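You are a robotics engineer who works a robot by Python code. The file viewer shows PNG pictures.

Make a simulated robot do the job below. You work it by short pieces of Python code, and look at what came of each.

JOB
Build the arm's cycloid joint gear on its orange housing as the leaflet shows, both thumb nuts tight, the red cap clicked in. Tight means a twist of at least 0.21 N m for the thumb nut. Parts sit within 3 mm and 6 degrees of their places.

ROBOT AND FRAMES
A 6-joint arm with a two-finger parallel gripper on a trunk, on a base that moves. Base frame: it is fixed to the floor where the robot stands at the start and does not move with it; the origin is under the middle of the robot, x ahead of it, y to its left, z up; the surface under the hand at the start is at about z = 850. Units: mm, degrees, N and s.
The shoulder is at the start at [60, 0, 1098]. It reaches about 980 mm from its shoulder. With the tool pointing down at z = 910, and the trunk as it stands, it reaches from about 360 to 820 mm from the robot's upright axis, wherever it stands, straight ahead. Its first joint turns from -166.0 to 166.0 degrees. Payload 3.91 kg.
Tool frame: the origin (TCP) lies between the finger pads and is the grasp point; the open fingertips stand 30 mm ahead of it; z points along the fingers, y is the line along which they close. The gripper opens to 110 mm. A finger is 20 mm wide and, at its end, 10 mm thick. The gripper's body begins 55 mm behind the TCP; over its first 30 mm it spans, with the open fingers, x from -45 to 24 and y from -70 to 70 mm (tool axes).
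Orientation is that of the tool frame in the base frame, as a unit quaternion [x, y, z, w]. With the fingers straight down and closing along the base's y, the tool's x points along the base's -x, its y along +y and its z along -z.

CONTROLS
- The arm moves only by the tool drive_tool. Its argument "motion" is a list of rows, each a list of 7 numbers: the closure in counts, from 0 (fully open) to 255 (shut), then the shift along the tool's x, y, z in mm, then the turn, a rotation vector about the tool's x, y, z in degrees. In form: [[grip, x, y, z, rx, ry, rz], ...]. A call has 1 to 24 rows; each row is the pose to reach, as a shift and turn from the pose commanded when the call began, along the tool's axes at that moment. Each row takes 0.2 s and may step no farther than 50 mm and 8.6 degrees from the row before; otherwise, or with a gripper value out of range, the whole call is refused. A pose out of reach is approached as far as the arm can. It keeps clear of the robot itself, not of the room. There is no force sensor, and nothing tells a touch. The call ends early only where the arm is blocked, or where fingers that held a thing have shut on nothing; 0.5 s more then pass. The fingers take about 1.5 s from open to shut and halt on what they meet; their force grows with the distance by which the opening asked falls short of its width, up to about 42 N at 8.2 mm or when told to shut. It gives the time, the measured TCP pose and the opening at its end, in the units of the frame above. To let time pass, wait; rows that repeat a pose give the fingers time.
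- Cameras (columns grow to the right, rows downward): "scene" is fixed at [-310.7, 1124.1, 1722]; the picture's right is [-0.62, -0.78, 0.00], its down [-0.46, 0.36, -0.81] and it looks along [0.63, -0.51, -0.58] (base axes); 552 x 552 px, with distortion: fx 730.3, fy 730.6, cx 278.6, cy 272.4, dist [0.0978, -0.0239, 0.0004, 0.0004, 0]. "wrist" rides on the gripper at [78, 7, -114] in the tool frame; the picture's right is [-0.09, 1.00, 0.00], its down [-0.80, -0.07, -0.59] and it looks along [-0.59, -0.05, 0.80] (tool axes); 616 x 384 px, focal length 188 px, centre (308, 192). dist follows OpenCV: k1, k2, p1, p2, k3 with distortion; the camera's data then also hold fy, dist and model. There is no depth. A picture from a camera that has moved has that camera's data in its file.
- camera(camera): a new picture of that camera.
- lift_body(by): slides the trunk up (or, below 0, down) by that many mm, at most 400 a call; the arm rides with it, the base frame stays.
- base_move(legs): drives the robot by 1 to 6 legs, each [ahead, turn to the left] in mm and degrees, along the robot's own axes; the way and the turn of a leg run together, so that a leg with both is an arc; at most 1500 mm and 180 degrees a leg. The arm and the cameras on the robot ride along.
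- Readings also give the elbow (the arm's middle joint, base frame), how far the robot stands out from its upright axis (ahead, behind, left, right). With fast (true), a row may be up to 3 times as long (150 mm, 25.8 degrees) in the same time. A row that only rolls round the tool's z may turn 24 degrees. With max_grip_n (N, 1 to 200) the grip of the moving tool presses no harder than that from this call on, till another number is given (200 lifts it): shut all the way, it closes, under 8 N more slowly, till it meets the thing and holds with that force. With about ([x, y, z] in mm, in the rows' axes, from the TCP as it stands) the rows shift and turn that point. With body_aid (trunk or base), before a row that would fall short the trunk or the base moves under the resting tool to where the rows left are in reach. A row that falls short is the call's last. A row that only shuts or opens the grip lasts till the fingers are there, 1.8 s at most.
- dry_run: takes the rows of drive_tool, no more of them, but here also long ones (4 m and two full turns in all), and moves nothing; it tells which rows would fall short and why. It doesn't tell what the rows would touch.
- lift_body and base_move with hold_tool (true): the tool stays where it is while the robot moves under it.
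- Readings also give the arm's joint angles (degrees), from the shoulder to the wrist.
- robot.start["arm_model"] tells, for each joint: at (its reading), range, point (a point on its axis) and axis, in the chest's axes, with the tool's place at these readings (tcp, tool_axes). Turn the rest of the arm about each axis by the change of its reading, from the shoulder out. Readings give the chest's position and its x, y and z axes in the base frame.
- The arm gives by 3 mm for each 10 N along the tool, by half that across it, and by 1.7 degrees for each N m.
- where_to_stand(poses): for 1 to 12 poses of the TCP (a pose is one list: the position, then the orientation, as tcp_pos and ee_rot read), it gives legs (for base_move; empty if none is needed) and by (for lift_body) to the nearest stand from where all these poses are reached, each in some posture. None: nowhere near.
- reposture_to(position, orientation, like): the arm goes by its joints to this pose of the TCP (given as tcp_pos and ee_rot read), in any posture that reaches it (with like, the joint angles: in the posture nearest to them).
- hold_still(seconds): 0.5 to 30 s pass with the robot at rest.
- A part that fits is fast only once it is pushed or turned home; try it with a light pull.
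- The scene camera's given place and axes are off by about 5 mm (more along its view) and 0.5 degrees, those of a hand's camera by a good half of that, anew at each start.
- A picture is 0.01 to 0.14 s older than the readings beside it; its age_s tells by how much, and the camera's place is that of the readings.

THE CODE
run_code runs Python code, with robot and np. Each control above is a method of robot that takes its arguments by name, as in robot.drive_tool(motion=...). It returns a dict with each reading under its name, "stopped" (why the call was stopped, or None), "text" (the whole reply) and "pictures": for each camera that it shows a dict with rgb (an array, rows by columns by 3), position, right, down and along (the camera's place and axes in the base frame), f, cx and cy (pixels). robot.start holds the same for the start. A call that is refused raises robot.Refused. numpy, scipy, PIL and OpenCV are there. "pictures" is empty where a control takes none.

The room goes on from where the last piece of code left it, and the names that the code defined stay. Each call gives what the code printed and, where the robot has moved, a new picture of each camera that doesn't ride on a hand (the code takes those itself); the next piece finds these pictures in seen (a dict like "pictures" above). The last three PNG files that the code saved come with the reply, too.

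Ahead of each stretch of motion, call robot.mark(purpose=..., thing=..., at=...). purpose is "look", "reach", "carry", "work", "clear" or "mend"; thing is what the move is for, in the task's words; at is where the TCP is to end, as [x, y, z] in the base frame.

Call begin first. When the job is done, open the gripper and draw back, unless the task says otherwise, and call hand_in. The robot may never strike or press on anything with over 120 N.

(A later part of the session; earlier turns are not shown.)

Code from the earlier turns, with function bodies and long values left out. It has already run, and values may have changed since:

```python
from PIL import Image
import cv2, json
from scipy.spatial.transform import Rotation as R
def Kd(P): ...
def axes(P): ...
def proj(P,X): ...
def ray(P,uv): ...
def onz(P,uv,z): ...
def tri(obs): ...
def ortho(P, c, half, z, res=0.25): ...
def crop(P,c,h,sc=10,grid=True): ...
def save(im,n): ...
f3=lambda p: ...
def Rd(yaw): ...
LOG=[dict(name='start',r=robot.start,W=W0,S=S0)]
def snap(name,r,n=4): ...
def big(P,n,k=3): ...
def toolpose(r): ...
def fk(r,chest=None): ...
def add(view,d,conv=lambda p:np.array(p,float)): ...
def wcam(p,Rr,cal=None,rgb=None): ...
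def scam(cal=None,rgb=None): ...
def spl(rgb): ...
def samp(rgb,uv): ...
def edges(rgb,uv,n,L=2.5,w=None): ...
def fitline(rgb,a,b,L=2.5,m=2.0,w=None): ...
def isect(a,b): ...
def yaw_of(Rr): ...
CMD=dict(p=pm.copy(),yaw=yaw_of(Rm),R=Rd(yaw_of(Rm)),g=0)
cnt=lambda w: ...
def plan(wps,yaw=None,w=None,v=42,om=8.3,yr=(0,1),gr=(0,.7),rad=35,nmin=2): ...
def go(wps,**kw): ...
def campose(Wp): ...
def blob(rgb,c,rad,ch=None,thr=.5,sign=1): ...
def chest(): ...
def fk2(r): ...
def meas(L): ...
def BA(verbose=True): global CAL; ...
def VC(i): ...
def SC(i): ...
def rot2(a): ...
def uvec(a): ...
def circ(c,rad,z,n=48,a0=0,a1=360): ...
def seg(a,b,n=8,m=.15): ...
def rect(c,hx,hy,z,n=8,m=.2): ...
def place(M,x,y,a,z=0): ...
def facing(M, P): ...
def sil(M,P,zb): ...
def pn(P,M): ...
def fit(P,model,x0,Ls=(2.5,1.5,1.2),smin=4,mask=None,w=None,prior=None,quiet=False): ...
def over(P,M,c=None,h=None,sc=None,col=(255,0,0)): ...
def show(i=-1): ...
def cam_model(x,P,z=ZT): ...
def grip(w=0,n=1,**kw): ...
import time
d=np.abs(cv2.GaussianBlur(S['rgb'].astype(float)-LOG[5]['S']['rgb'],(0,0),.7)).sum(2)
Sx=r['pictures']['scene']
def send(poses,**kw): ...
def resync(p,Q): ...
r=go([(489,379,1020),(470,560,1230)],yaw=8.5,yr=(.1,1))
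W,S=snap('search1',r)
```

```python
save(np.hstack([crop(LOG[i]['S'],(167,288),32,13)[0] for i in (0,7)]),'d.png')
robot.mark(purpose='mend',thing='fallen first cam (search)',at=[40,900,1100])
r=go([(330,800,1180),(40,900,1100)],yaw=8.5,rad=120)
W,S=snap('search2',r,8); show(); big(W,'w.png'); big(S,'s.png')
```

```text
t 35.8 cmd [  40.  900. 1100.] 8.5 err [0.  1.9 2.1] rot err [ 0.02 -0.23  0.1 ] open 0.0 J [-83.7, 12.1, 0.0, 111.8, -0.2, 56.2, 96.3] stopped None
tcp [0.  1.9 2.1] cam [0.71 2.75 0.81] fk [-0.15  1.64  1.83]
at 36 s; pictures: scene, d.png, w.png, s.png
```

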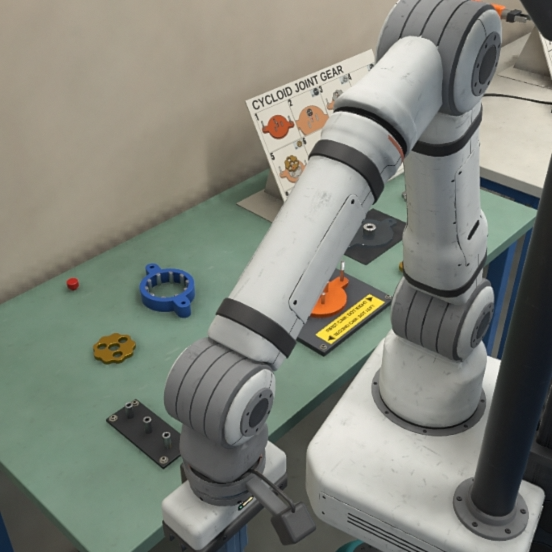

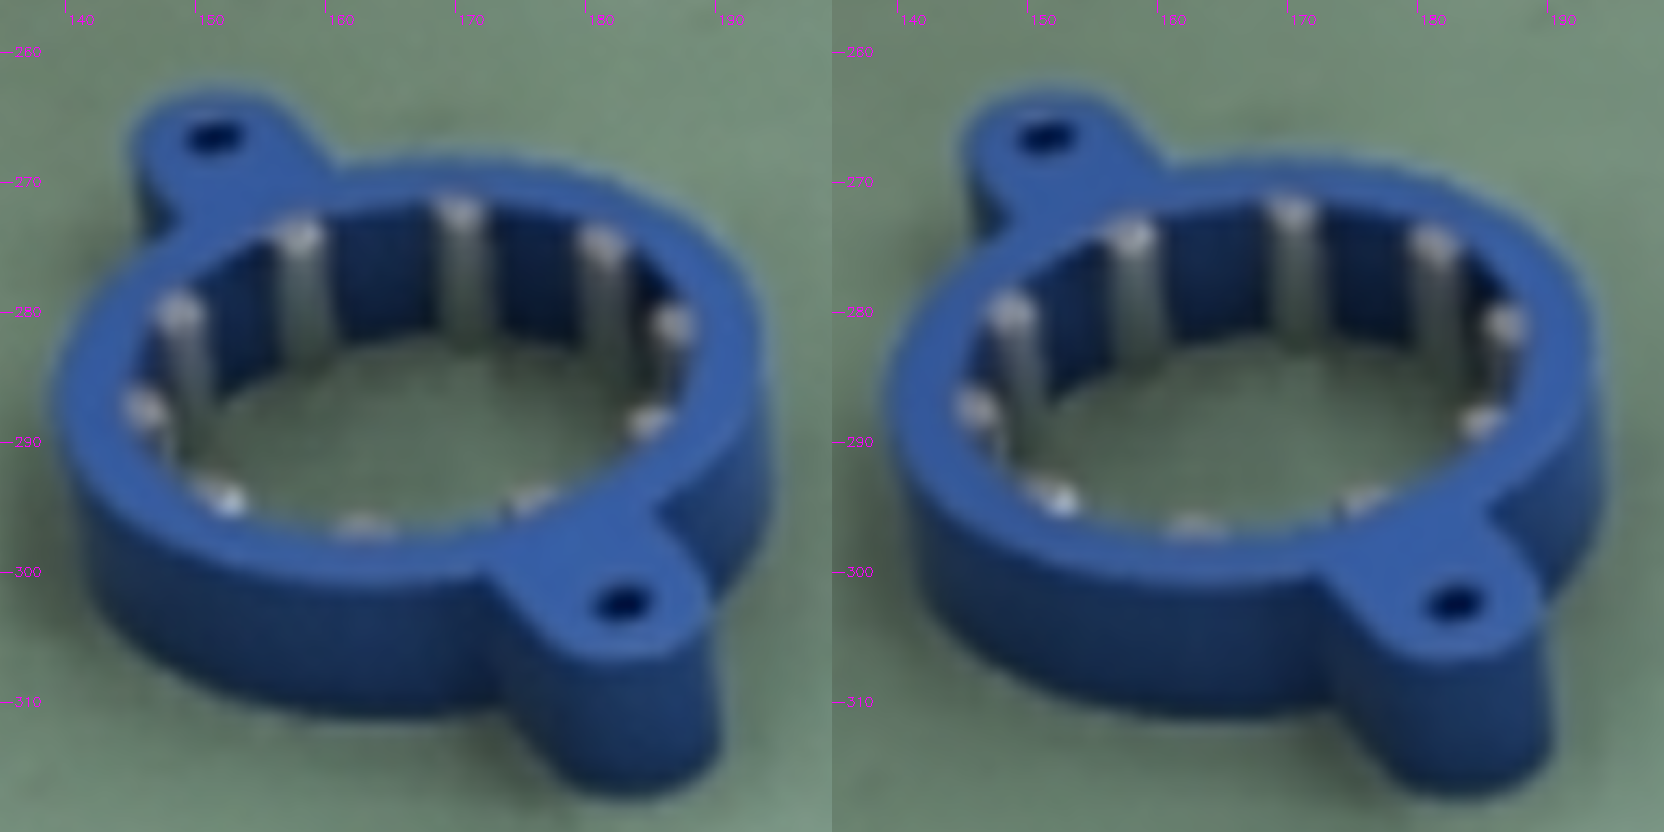

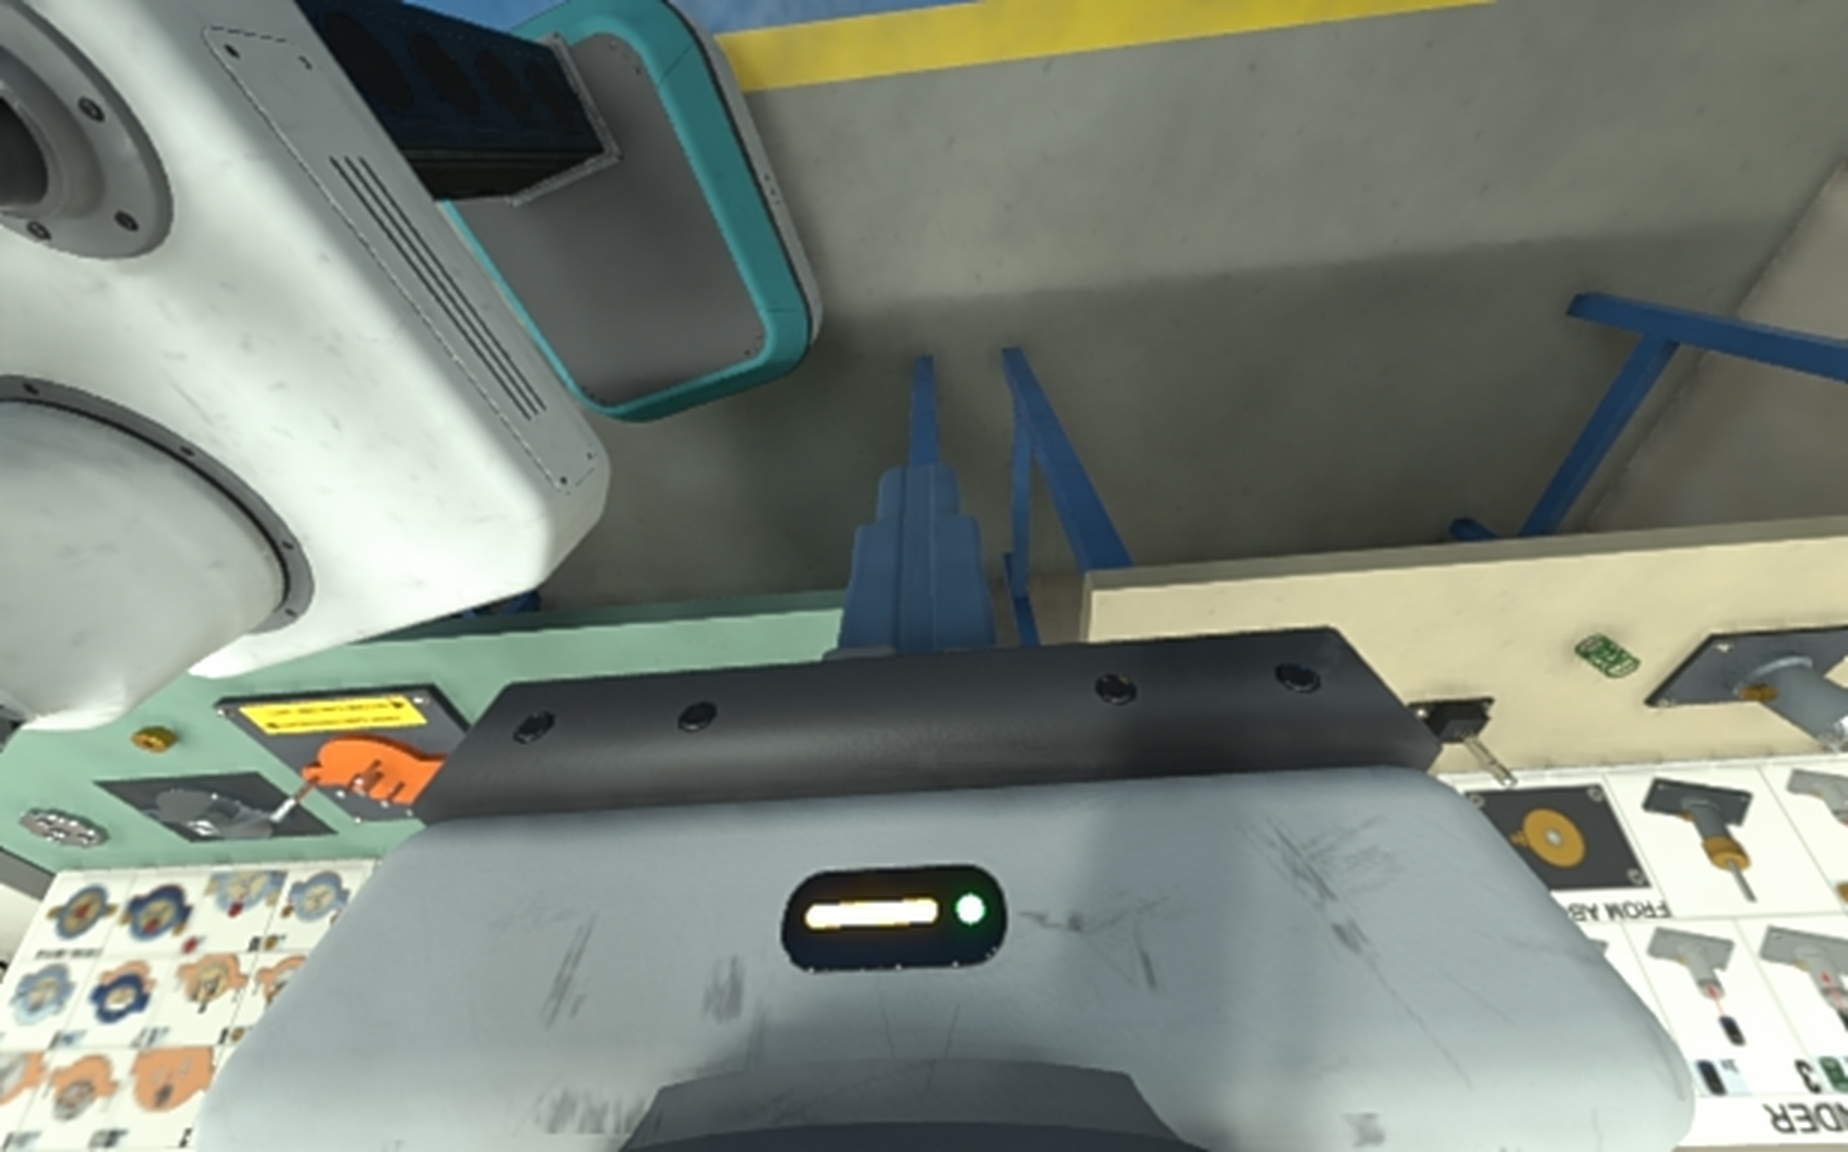

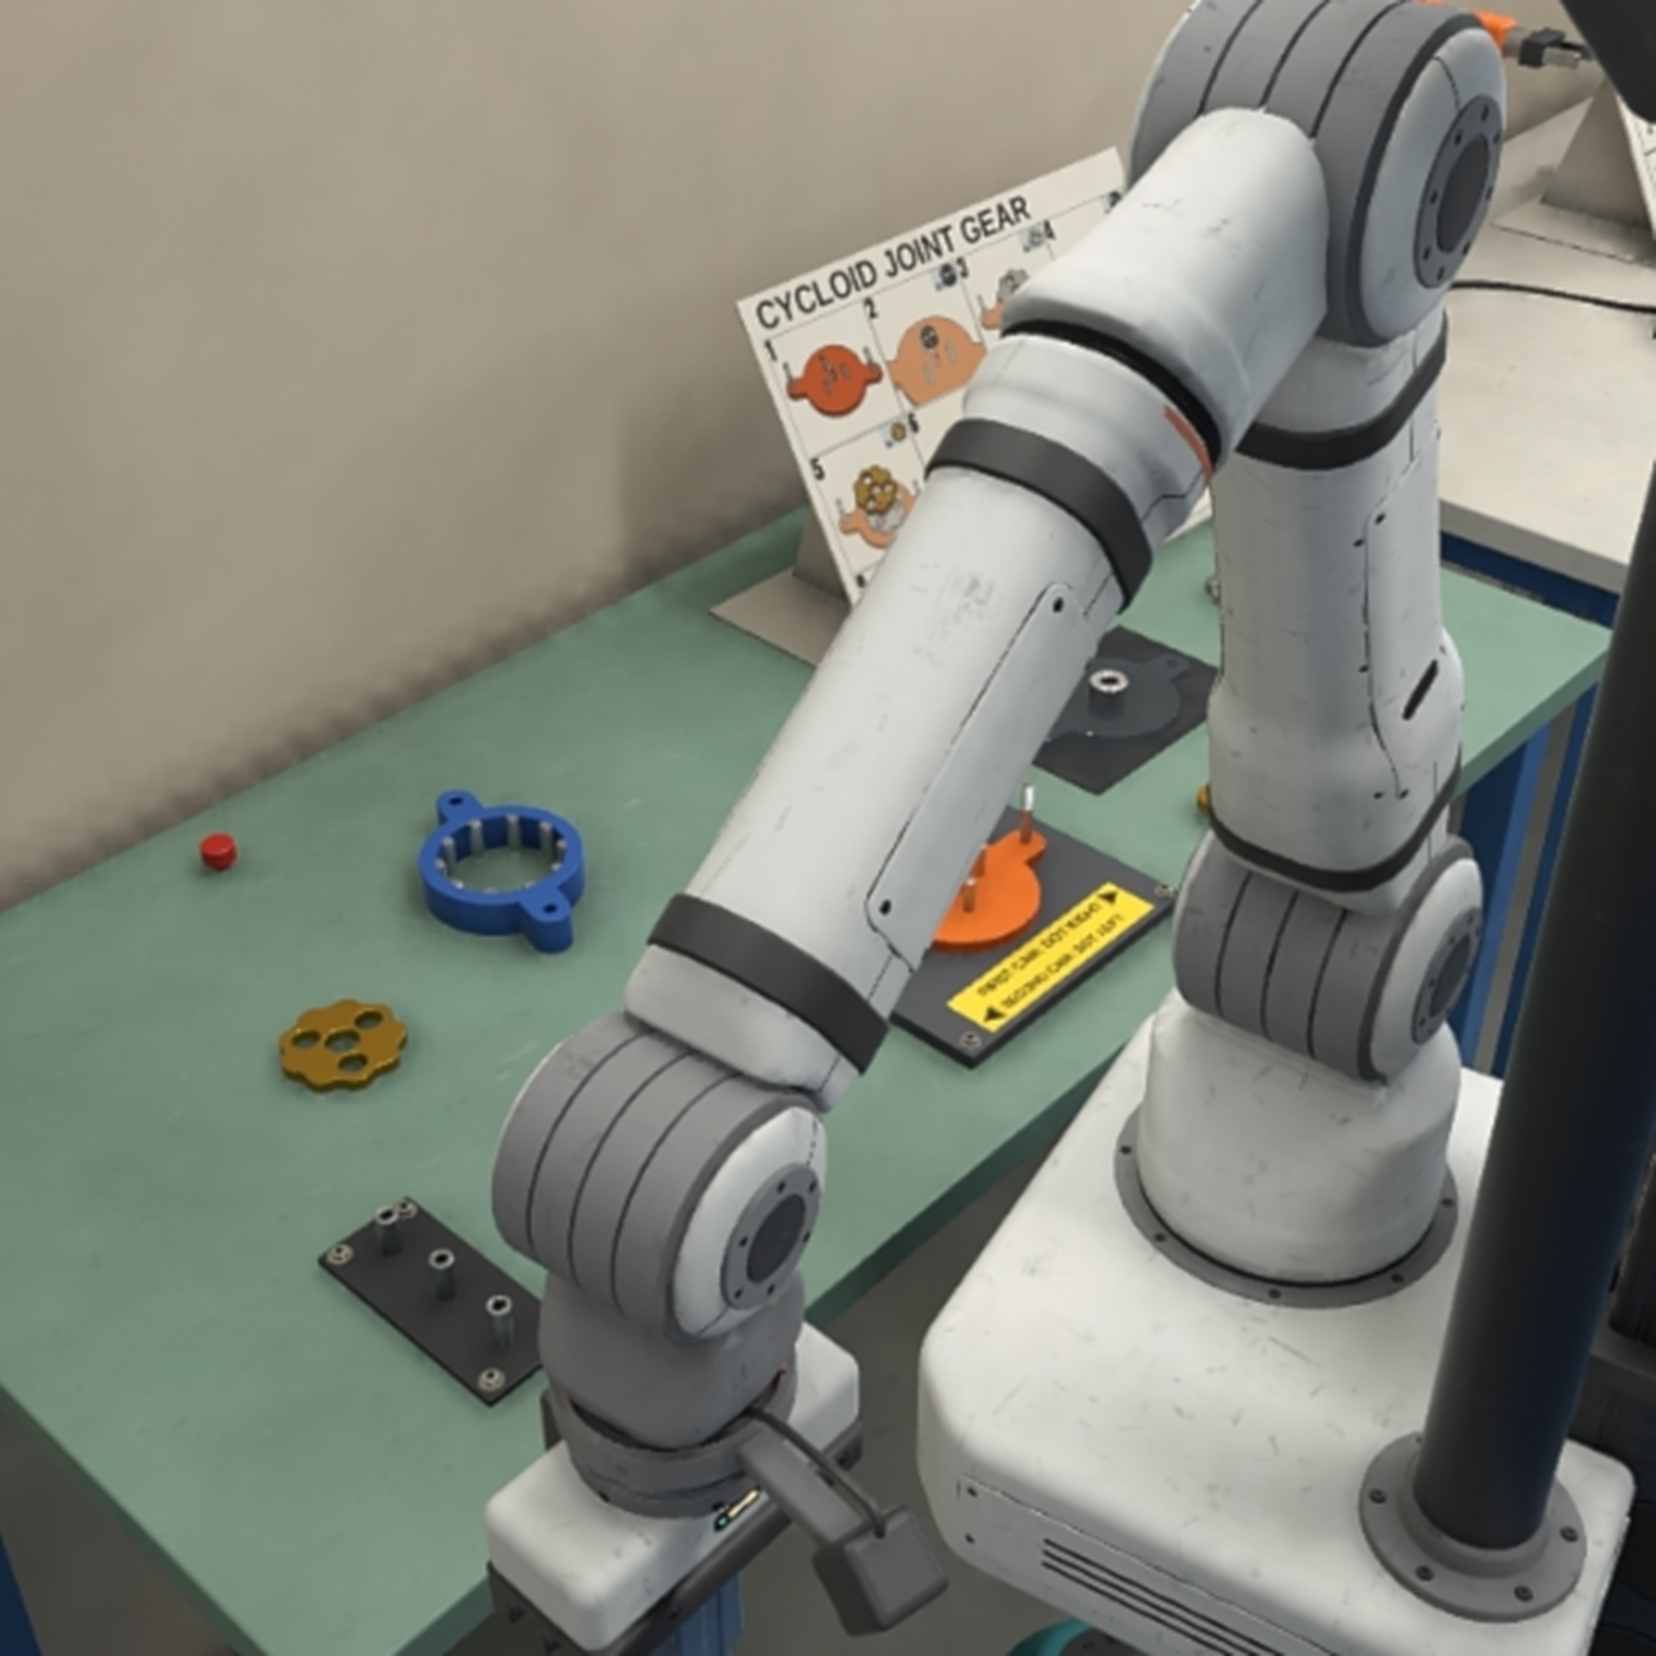

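```python
def Rt(yaw,tilt): return R.from_euler('z',yaw,degrees=True)*R.from_euler('y',-tilt,degrees=True)*R.from_quat([0,1,0,0])  # tilt>0: fingers lean to the yaw direction
CMD['tilt']=0.
def got(wps,yaw=None,tilt=0,dry=False,max_grip_n=None,**kw):
    y0=CMD['yaw']; t0=CMD['tilt']; yaw=y0 if yaw is None else yaw
    A=np.hypot(yaw-y0,tilt-t0)+1e-6
    ps=plan(wps,yaw=y0+A,**kw)
    ps=[(p,Rt(y0+(yaw-y0)*(a-y0)/A,t0+(tilt-t0)*(a-y0)/A),g) for p,a,g in ps]
    if dry: return send(ps[::-1][::max(1,int(np.ceil(len(ps)/24)))][::-1],dry=True)
    k={} if max_grip_n is None else dict(max_grip_n=max_grip_n)
    for i in range(0,len(ps),24):
        r=send(ps[i:i+24],**k)
        if r['stopped']: return r
    CMD['yaw']=yaw; CMD['tilt']=tilt
    return r
def flat(P,n,k=3):
    g=P['rgb'].astype(np.float32).mean(2)+3; m=cv2.medianBlur(g.clip(0,255).astype(np.uint8),11).astype(np.float32)
    Image.fromarray(np.clip(170+(g/m-1)*450,0,255).astype(np.uint8)).resize((g.shape[1]*k,g.shape[0]*k),Image.BICUBIC).save(n)
flat(W,'d.png')
print(got([(20,930,1050)],yaw=175,tilt=18,dry=True))
robot.mark(purpose='mend',thing='fallen first cam (search)',at=[20,930,1050])
r=got([(20,930,1050)],yaw=175,tilt=18)
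W,S=snap('search3',r,8); big(W,'w.png'); flat(W,'d2.png')
```

```text
every row is in reach
t 40.9 cmd [  20.  930. 1050.] 175.0 err [-0.6  0.1  0.6] rot err [ 0.28 -0.05  0.2 ] open 0.0 J [-77.7, 18.5, 0.0, 113.7, 24.6, 46.0, -93.2] stopped None
at 41 s; pictures: scene, d.png, w.png, d2.png
```

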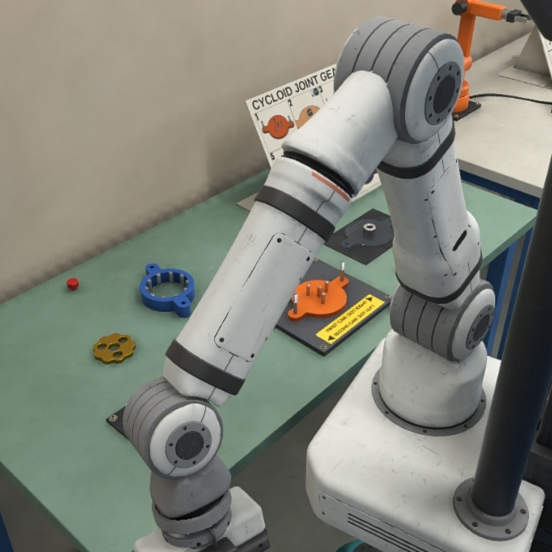

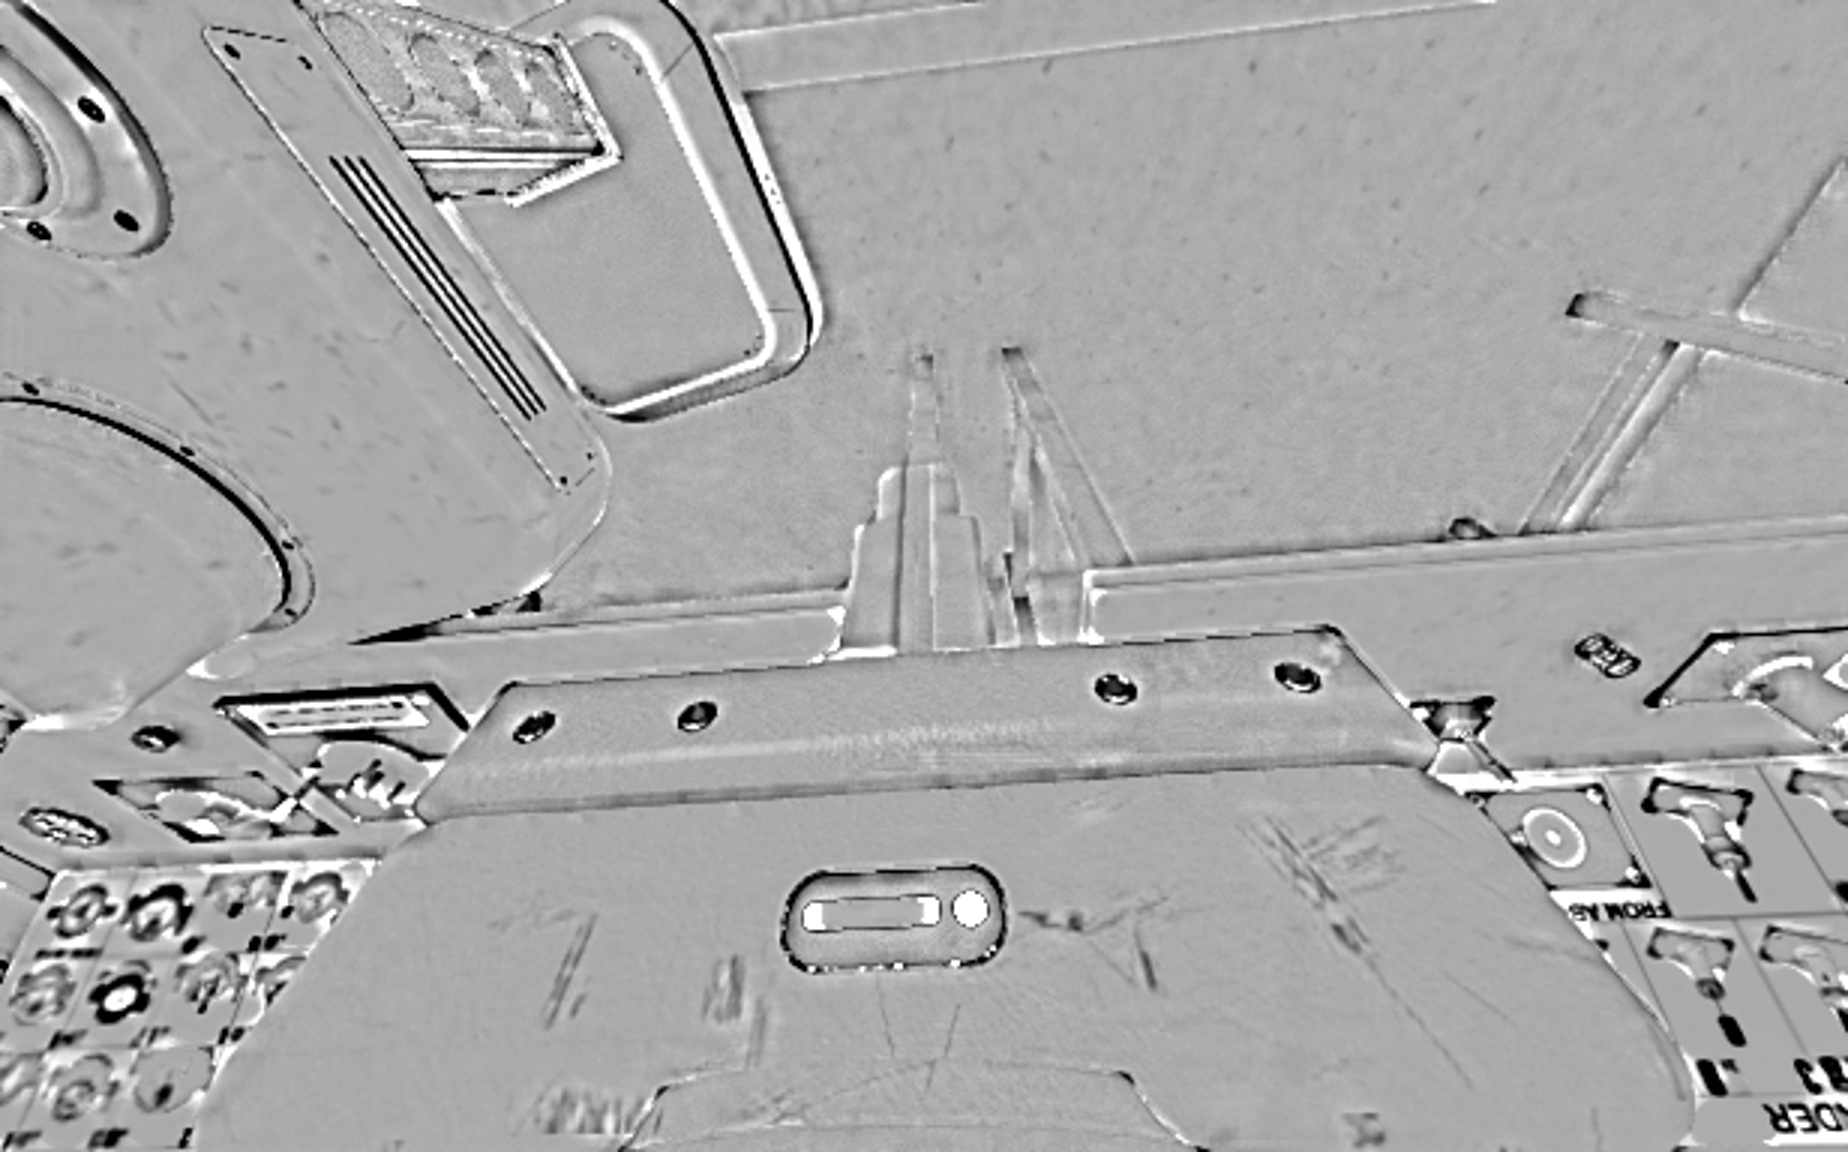

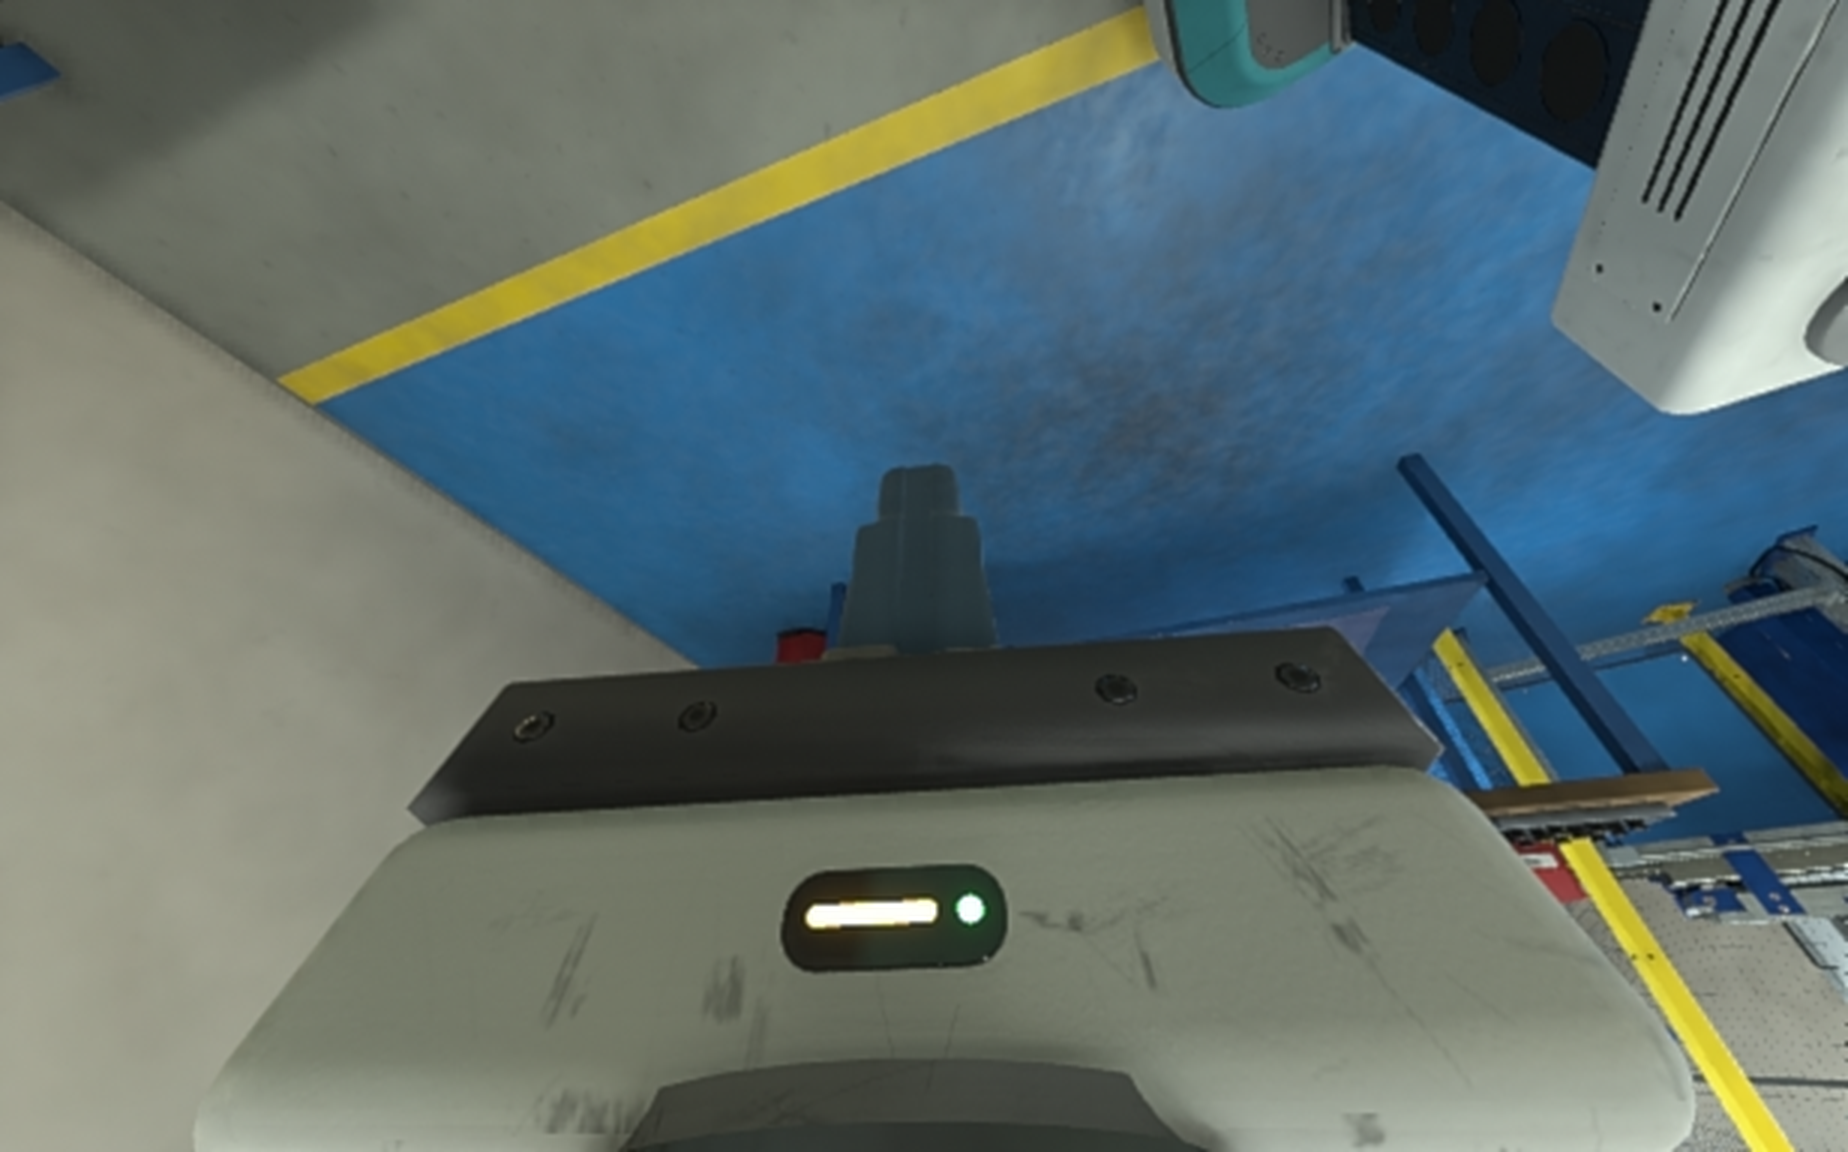

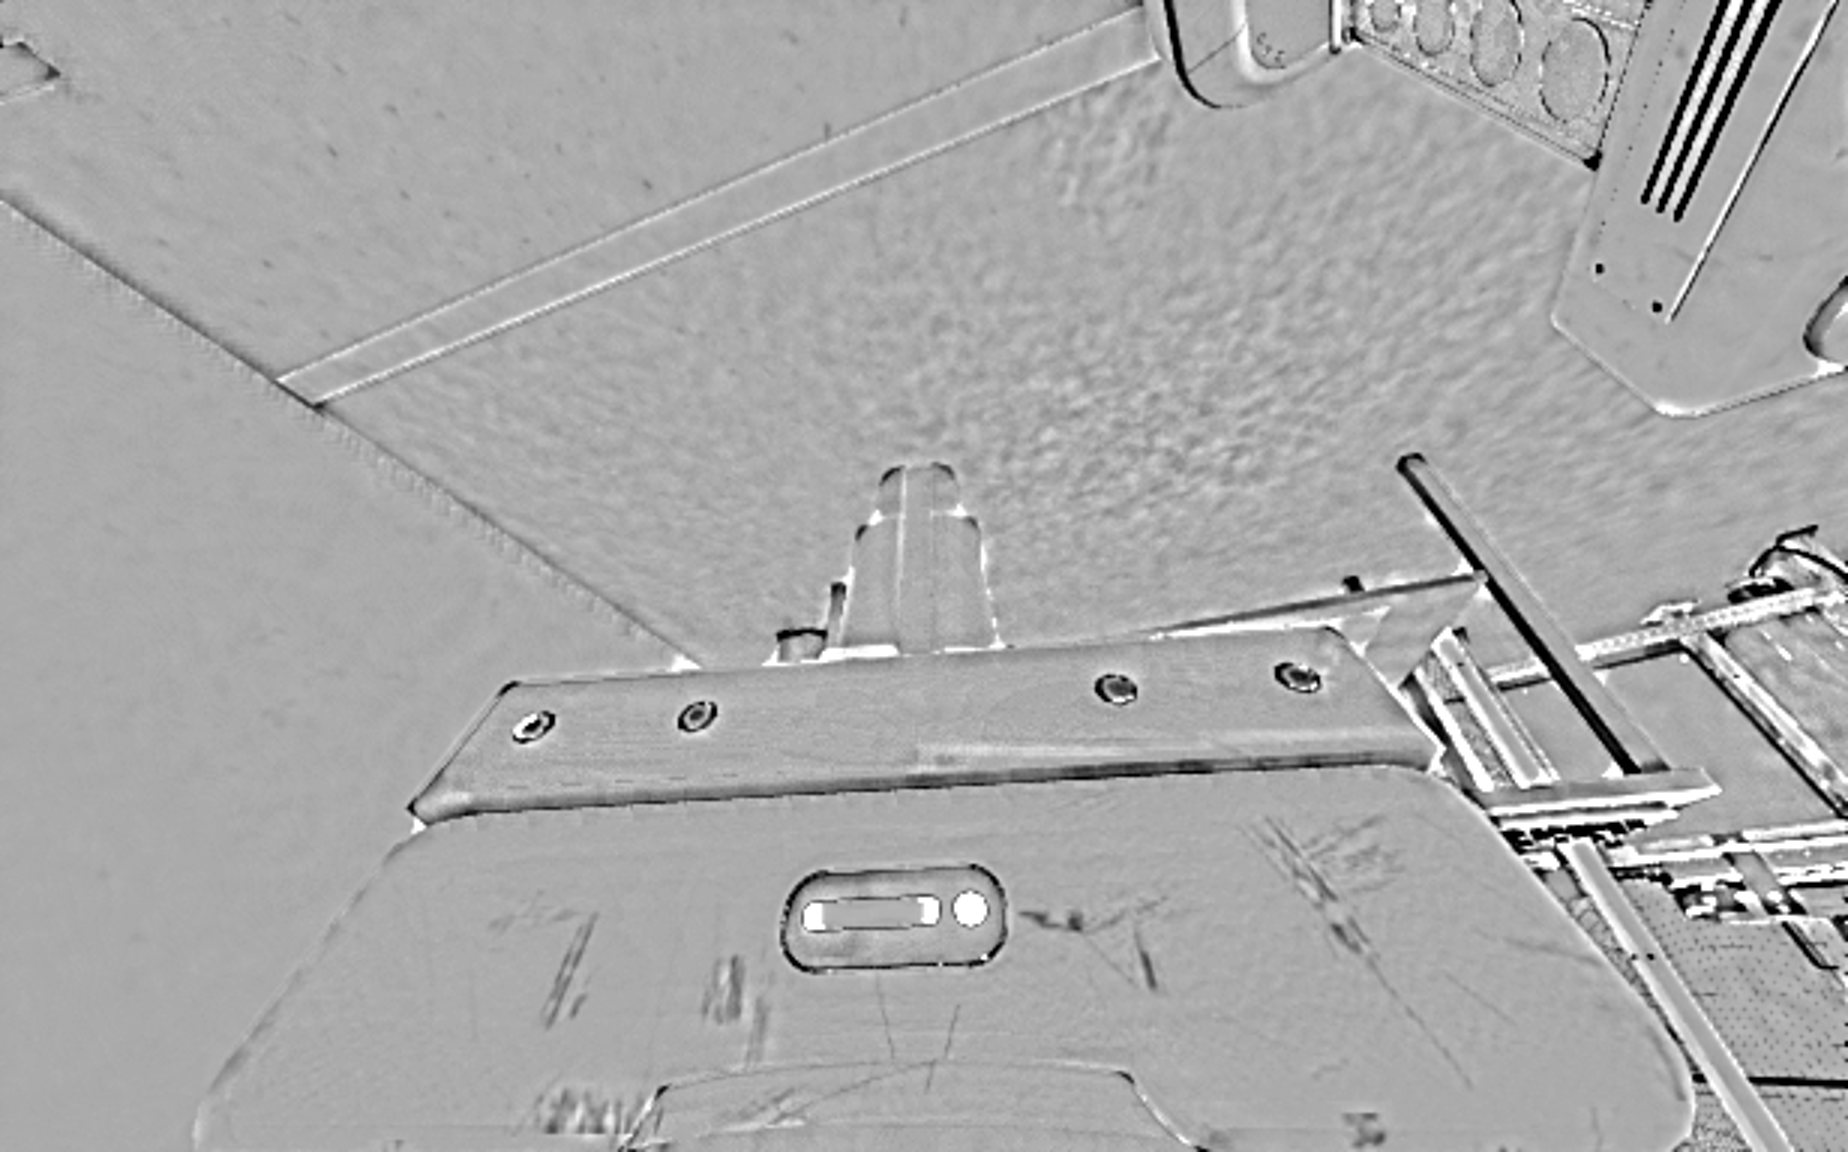

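```python
SH=np.array([154,468.])
wp=[(*(SH+460*uvec(a)),1120) for a in (70,35,0,-35,-65)]+[(*(SH+500*uvec(-92)),1020)]
print(got(wp,yaw=-80,tilt=12,rad=150,v=48,dry=True))
robot.mark(purpose='mend',thing='fallen first cam (search)',at=list(wp[-1]))
r=got(wp,yaw=-80,tilt=12,rad=150,v=48)
W,S=snap('search4',r,8); big(W,'w.png'); flat(W,'d2.png')
```

```text
would fall short: row 13 (row 13: joint 6 at its end (1 is at the shoulder); short by 60.0 mm and 211.0 degrees; another posture of the arm reaches the last pose; with body_aid the robot looks for a place from which the rows are in reach)
t 46.2 cmd [ 512.82  209.62 1120.  ] -3.76 err [ 1.68 -0.52 -0.4 ] rot err [ 0.21 -0.01  0.09] open 0.0 J [60.7, 5.3, 0.0, 118.4, 11.5, 45.7, -43.2] stopped None
t 49.0 cmd [ 136.55  -31.7  1020.  ] -80.0 err [-3.85  0.2   0.9 ] rot err [0.19 0.04 0.27] open 0.0 J [114.6, 20.3, 0.0, 115.5, 5.2, 32.8, -17.7] stopped None
at 49 s; pictures: scene, w.png, d2.png
```

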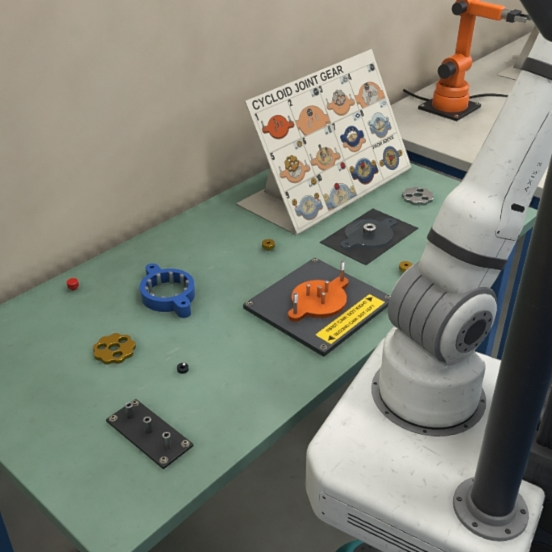

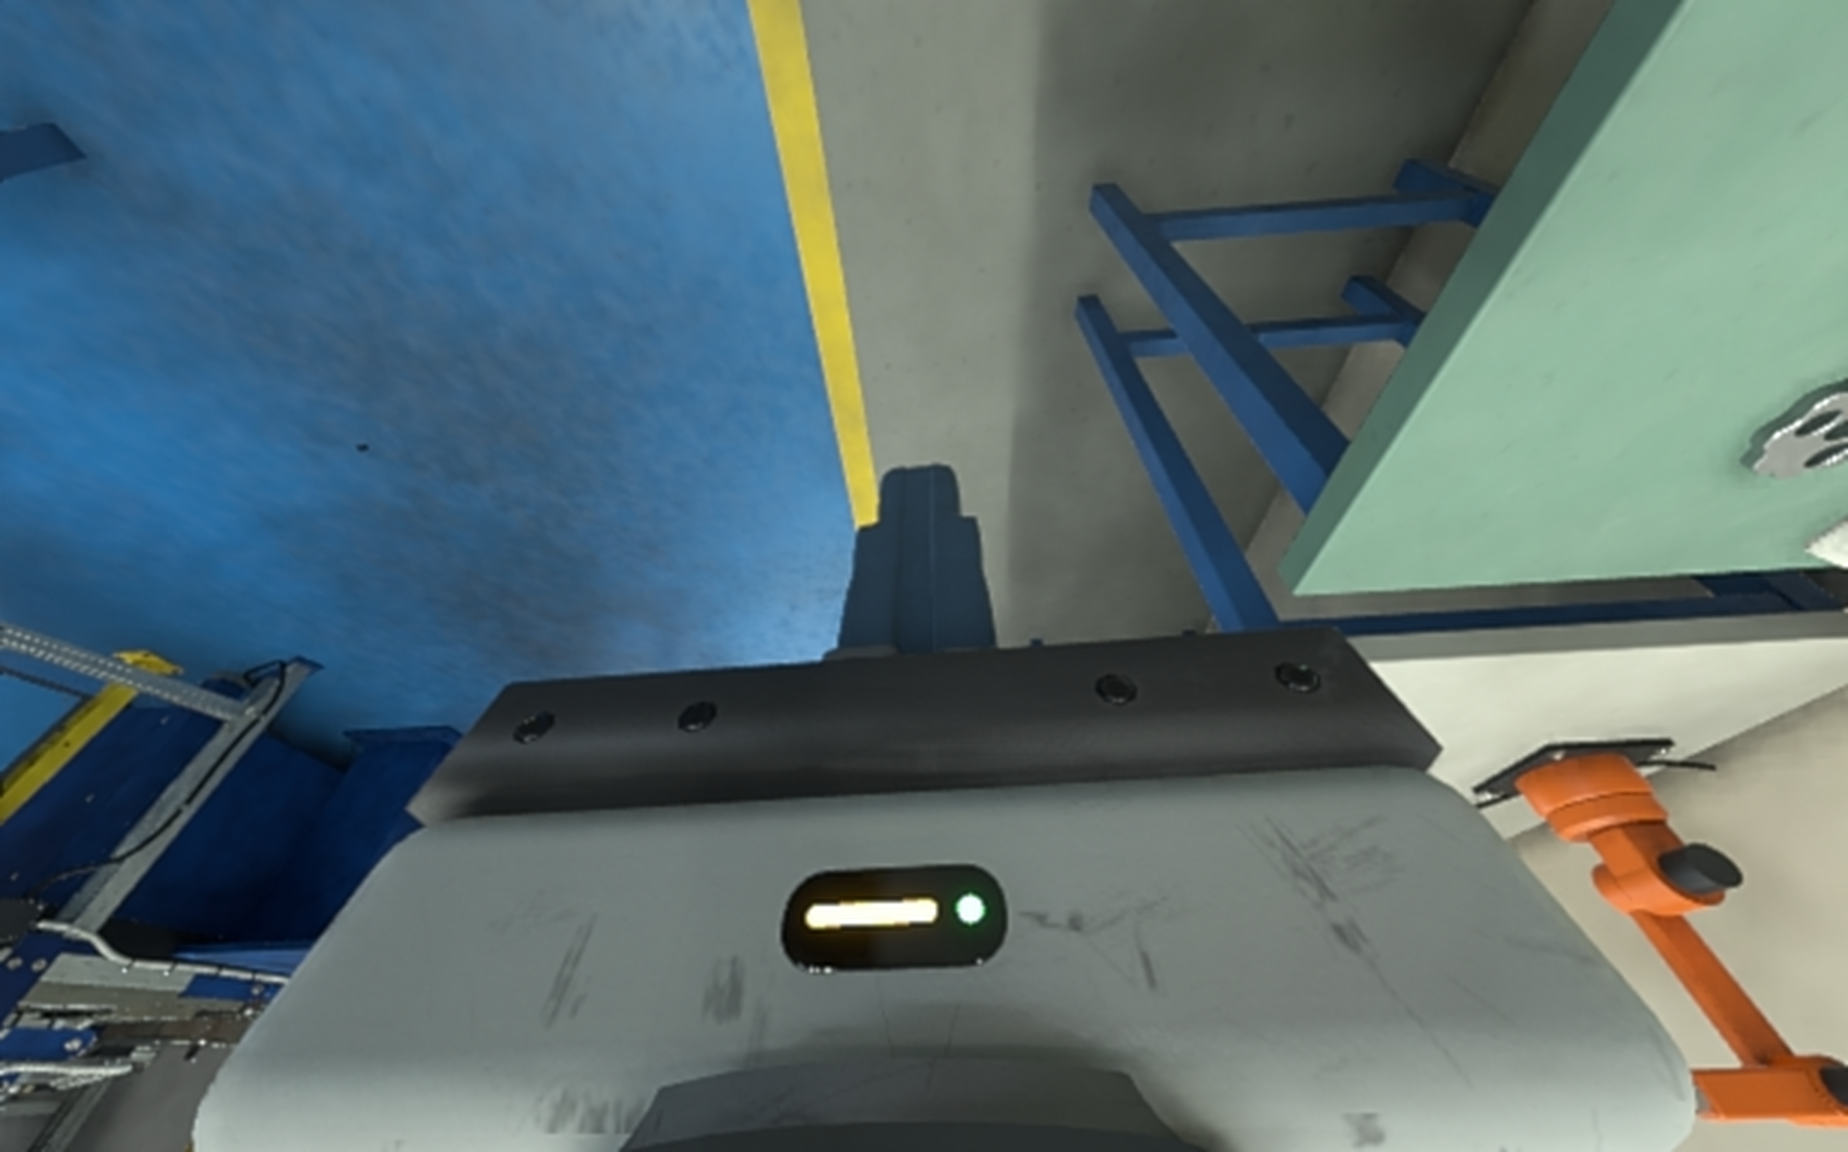

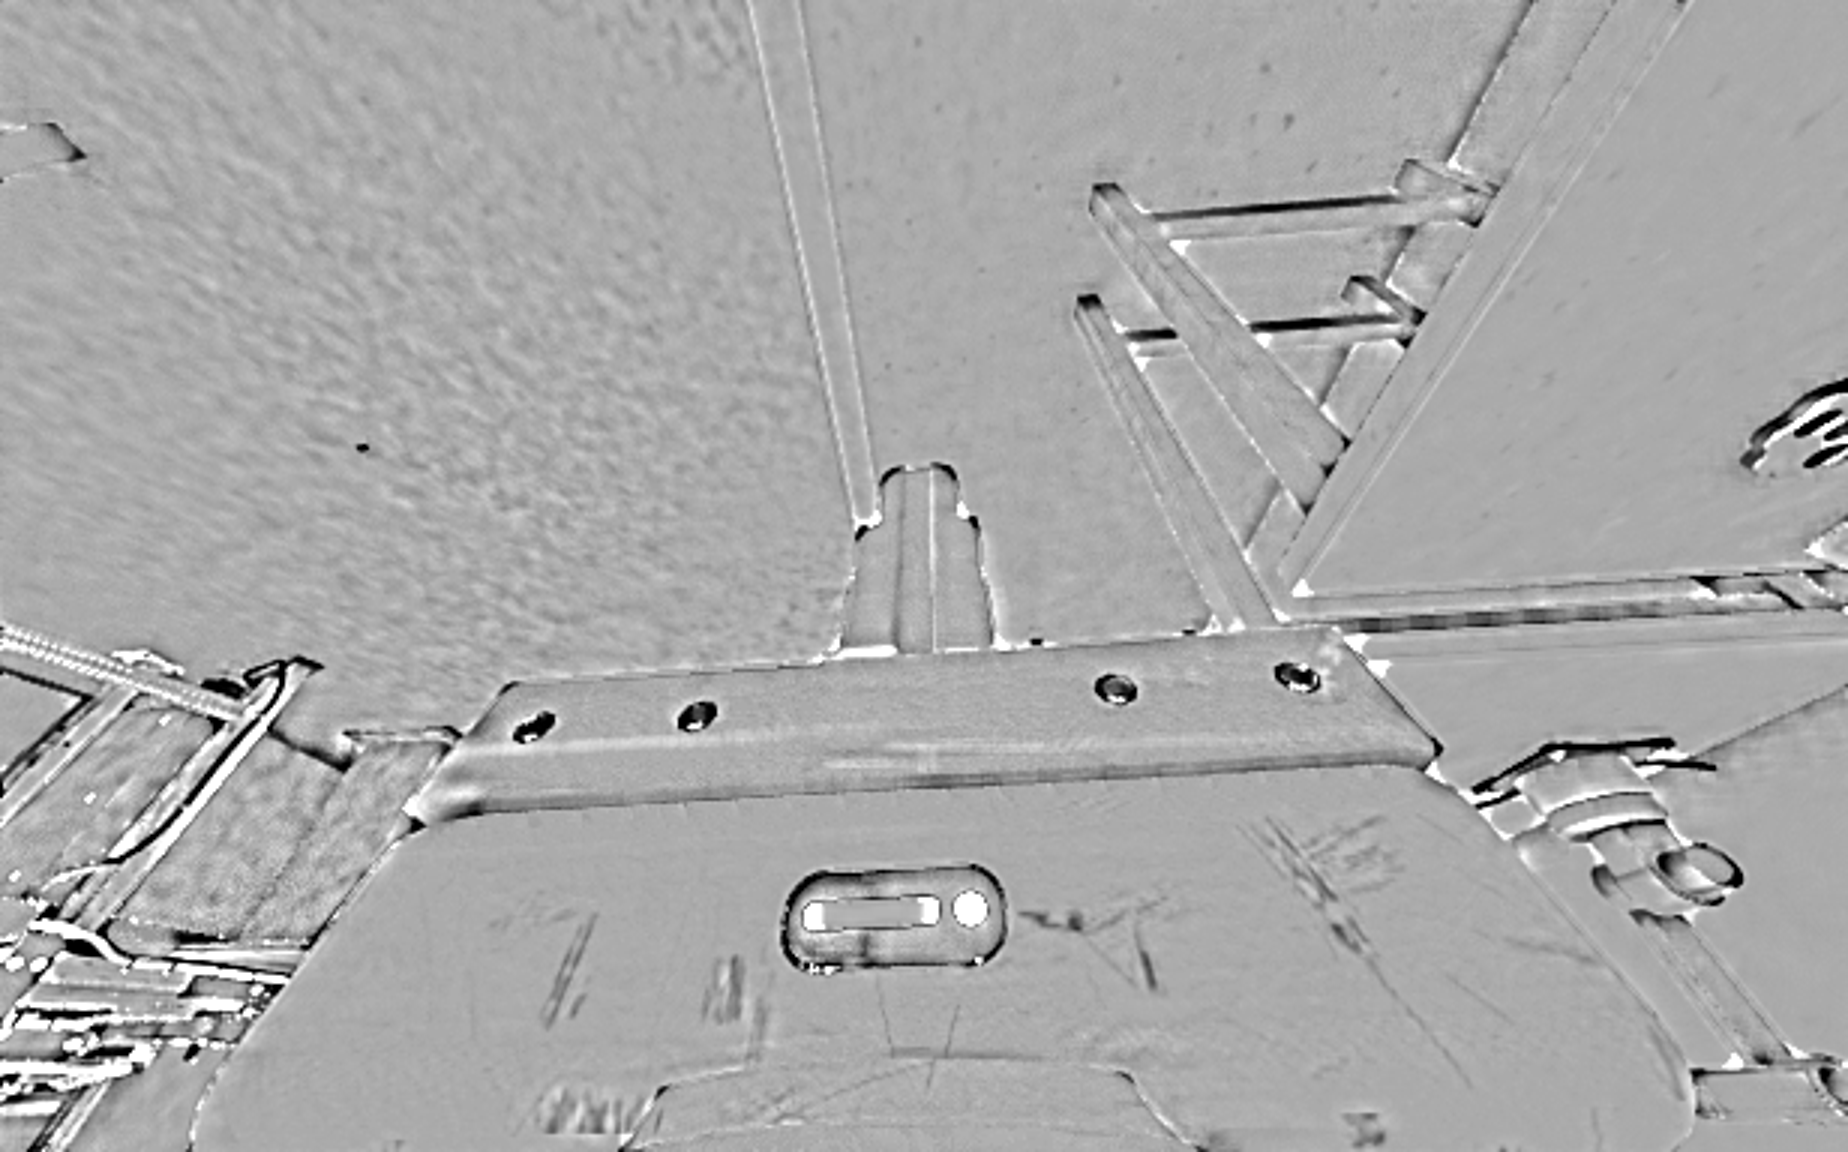

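```python
P=VC(-1); c=blob(P['rgb'],f3((363,447)),4,sign=-1); CF=onz(P,c,5); print(c,CF)
print('bench2 leg',onz(P,f3((65,140)),0),'cell foot',onz(P,f3([(300,660),(150,655),(440,730)]),0),'own leg',onz(P,f3((1100,195)),0))
print('bench2',onz(VC(-2),f3([(1410,458),(838,587)]),0))
print(proj(VC(-2),CF))
a=ortho(VC(-1),(-700,0),(1600,2000),0,4); b=ortho(VC(-2),(-700,0),(1600,2000),0,4)
save(np.hstack([b,a]),'o.png'); save(crop(P,c,10,40)[0],'w.png')
print(robot.where_to_stand(poses=[[CF[0],CF[1],31]+list(Rd(-135).as_quat()),[CF[0],CF[1],200]+list(Rd(-135).as_quat())])['text'])
```

```text
[120.49 148.81] [-1062.29  -803.5      5.  ]
bench2 leg [-1155.94  -245.74     0.  ] cell foot [[-1817.07 -1723.45     0.  ]
 [-2272.02 -1717.85     0.  ]
 [-1629.78 -2226.21     0.  ]] own leg [ 471.69 -183.91    0.  ]
bench2 [[-1161.84  -255.48     0.  ]
 [-1430.86  1456.92     0.  ]]
[[556.92 132.08]]
legs: [[0.0, 25.0], [-1241.5, 0.0], [0.0, -55.0]]
by: -500.0
at 49 s; pictures: scene, o.png, w.png
```

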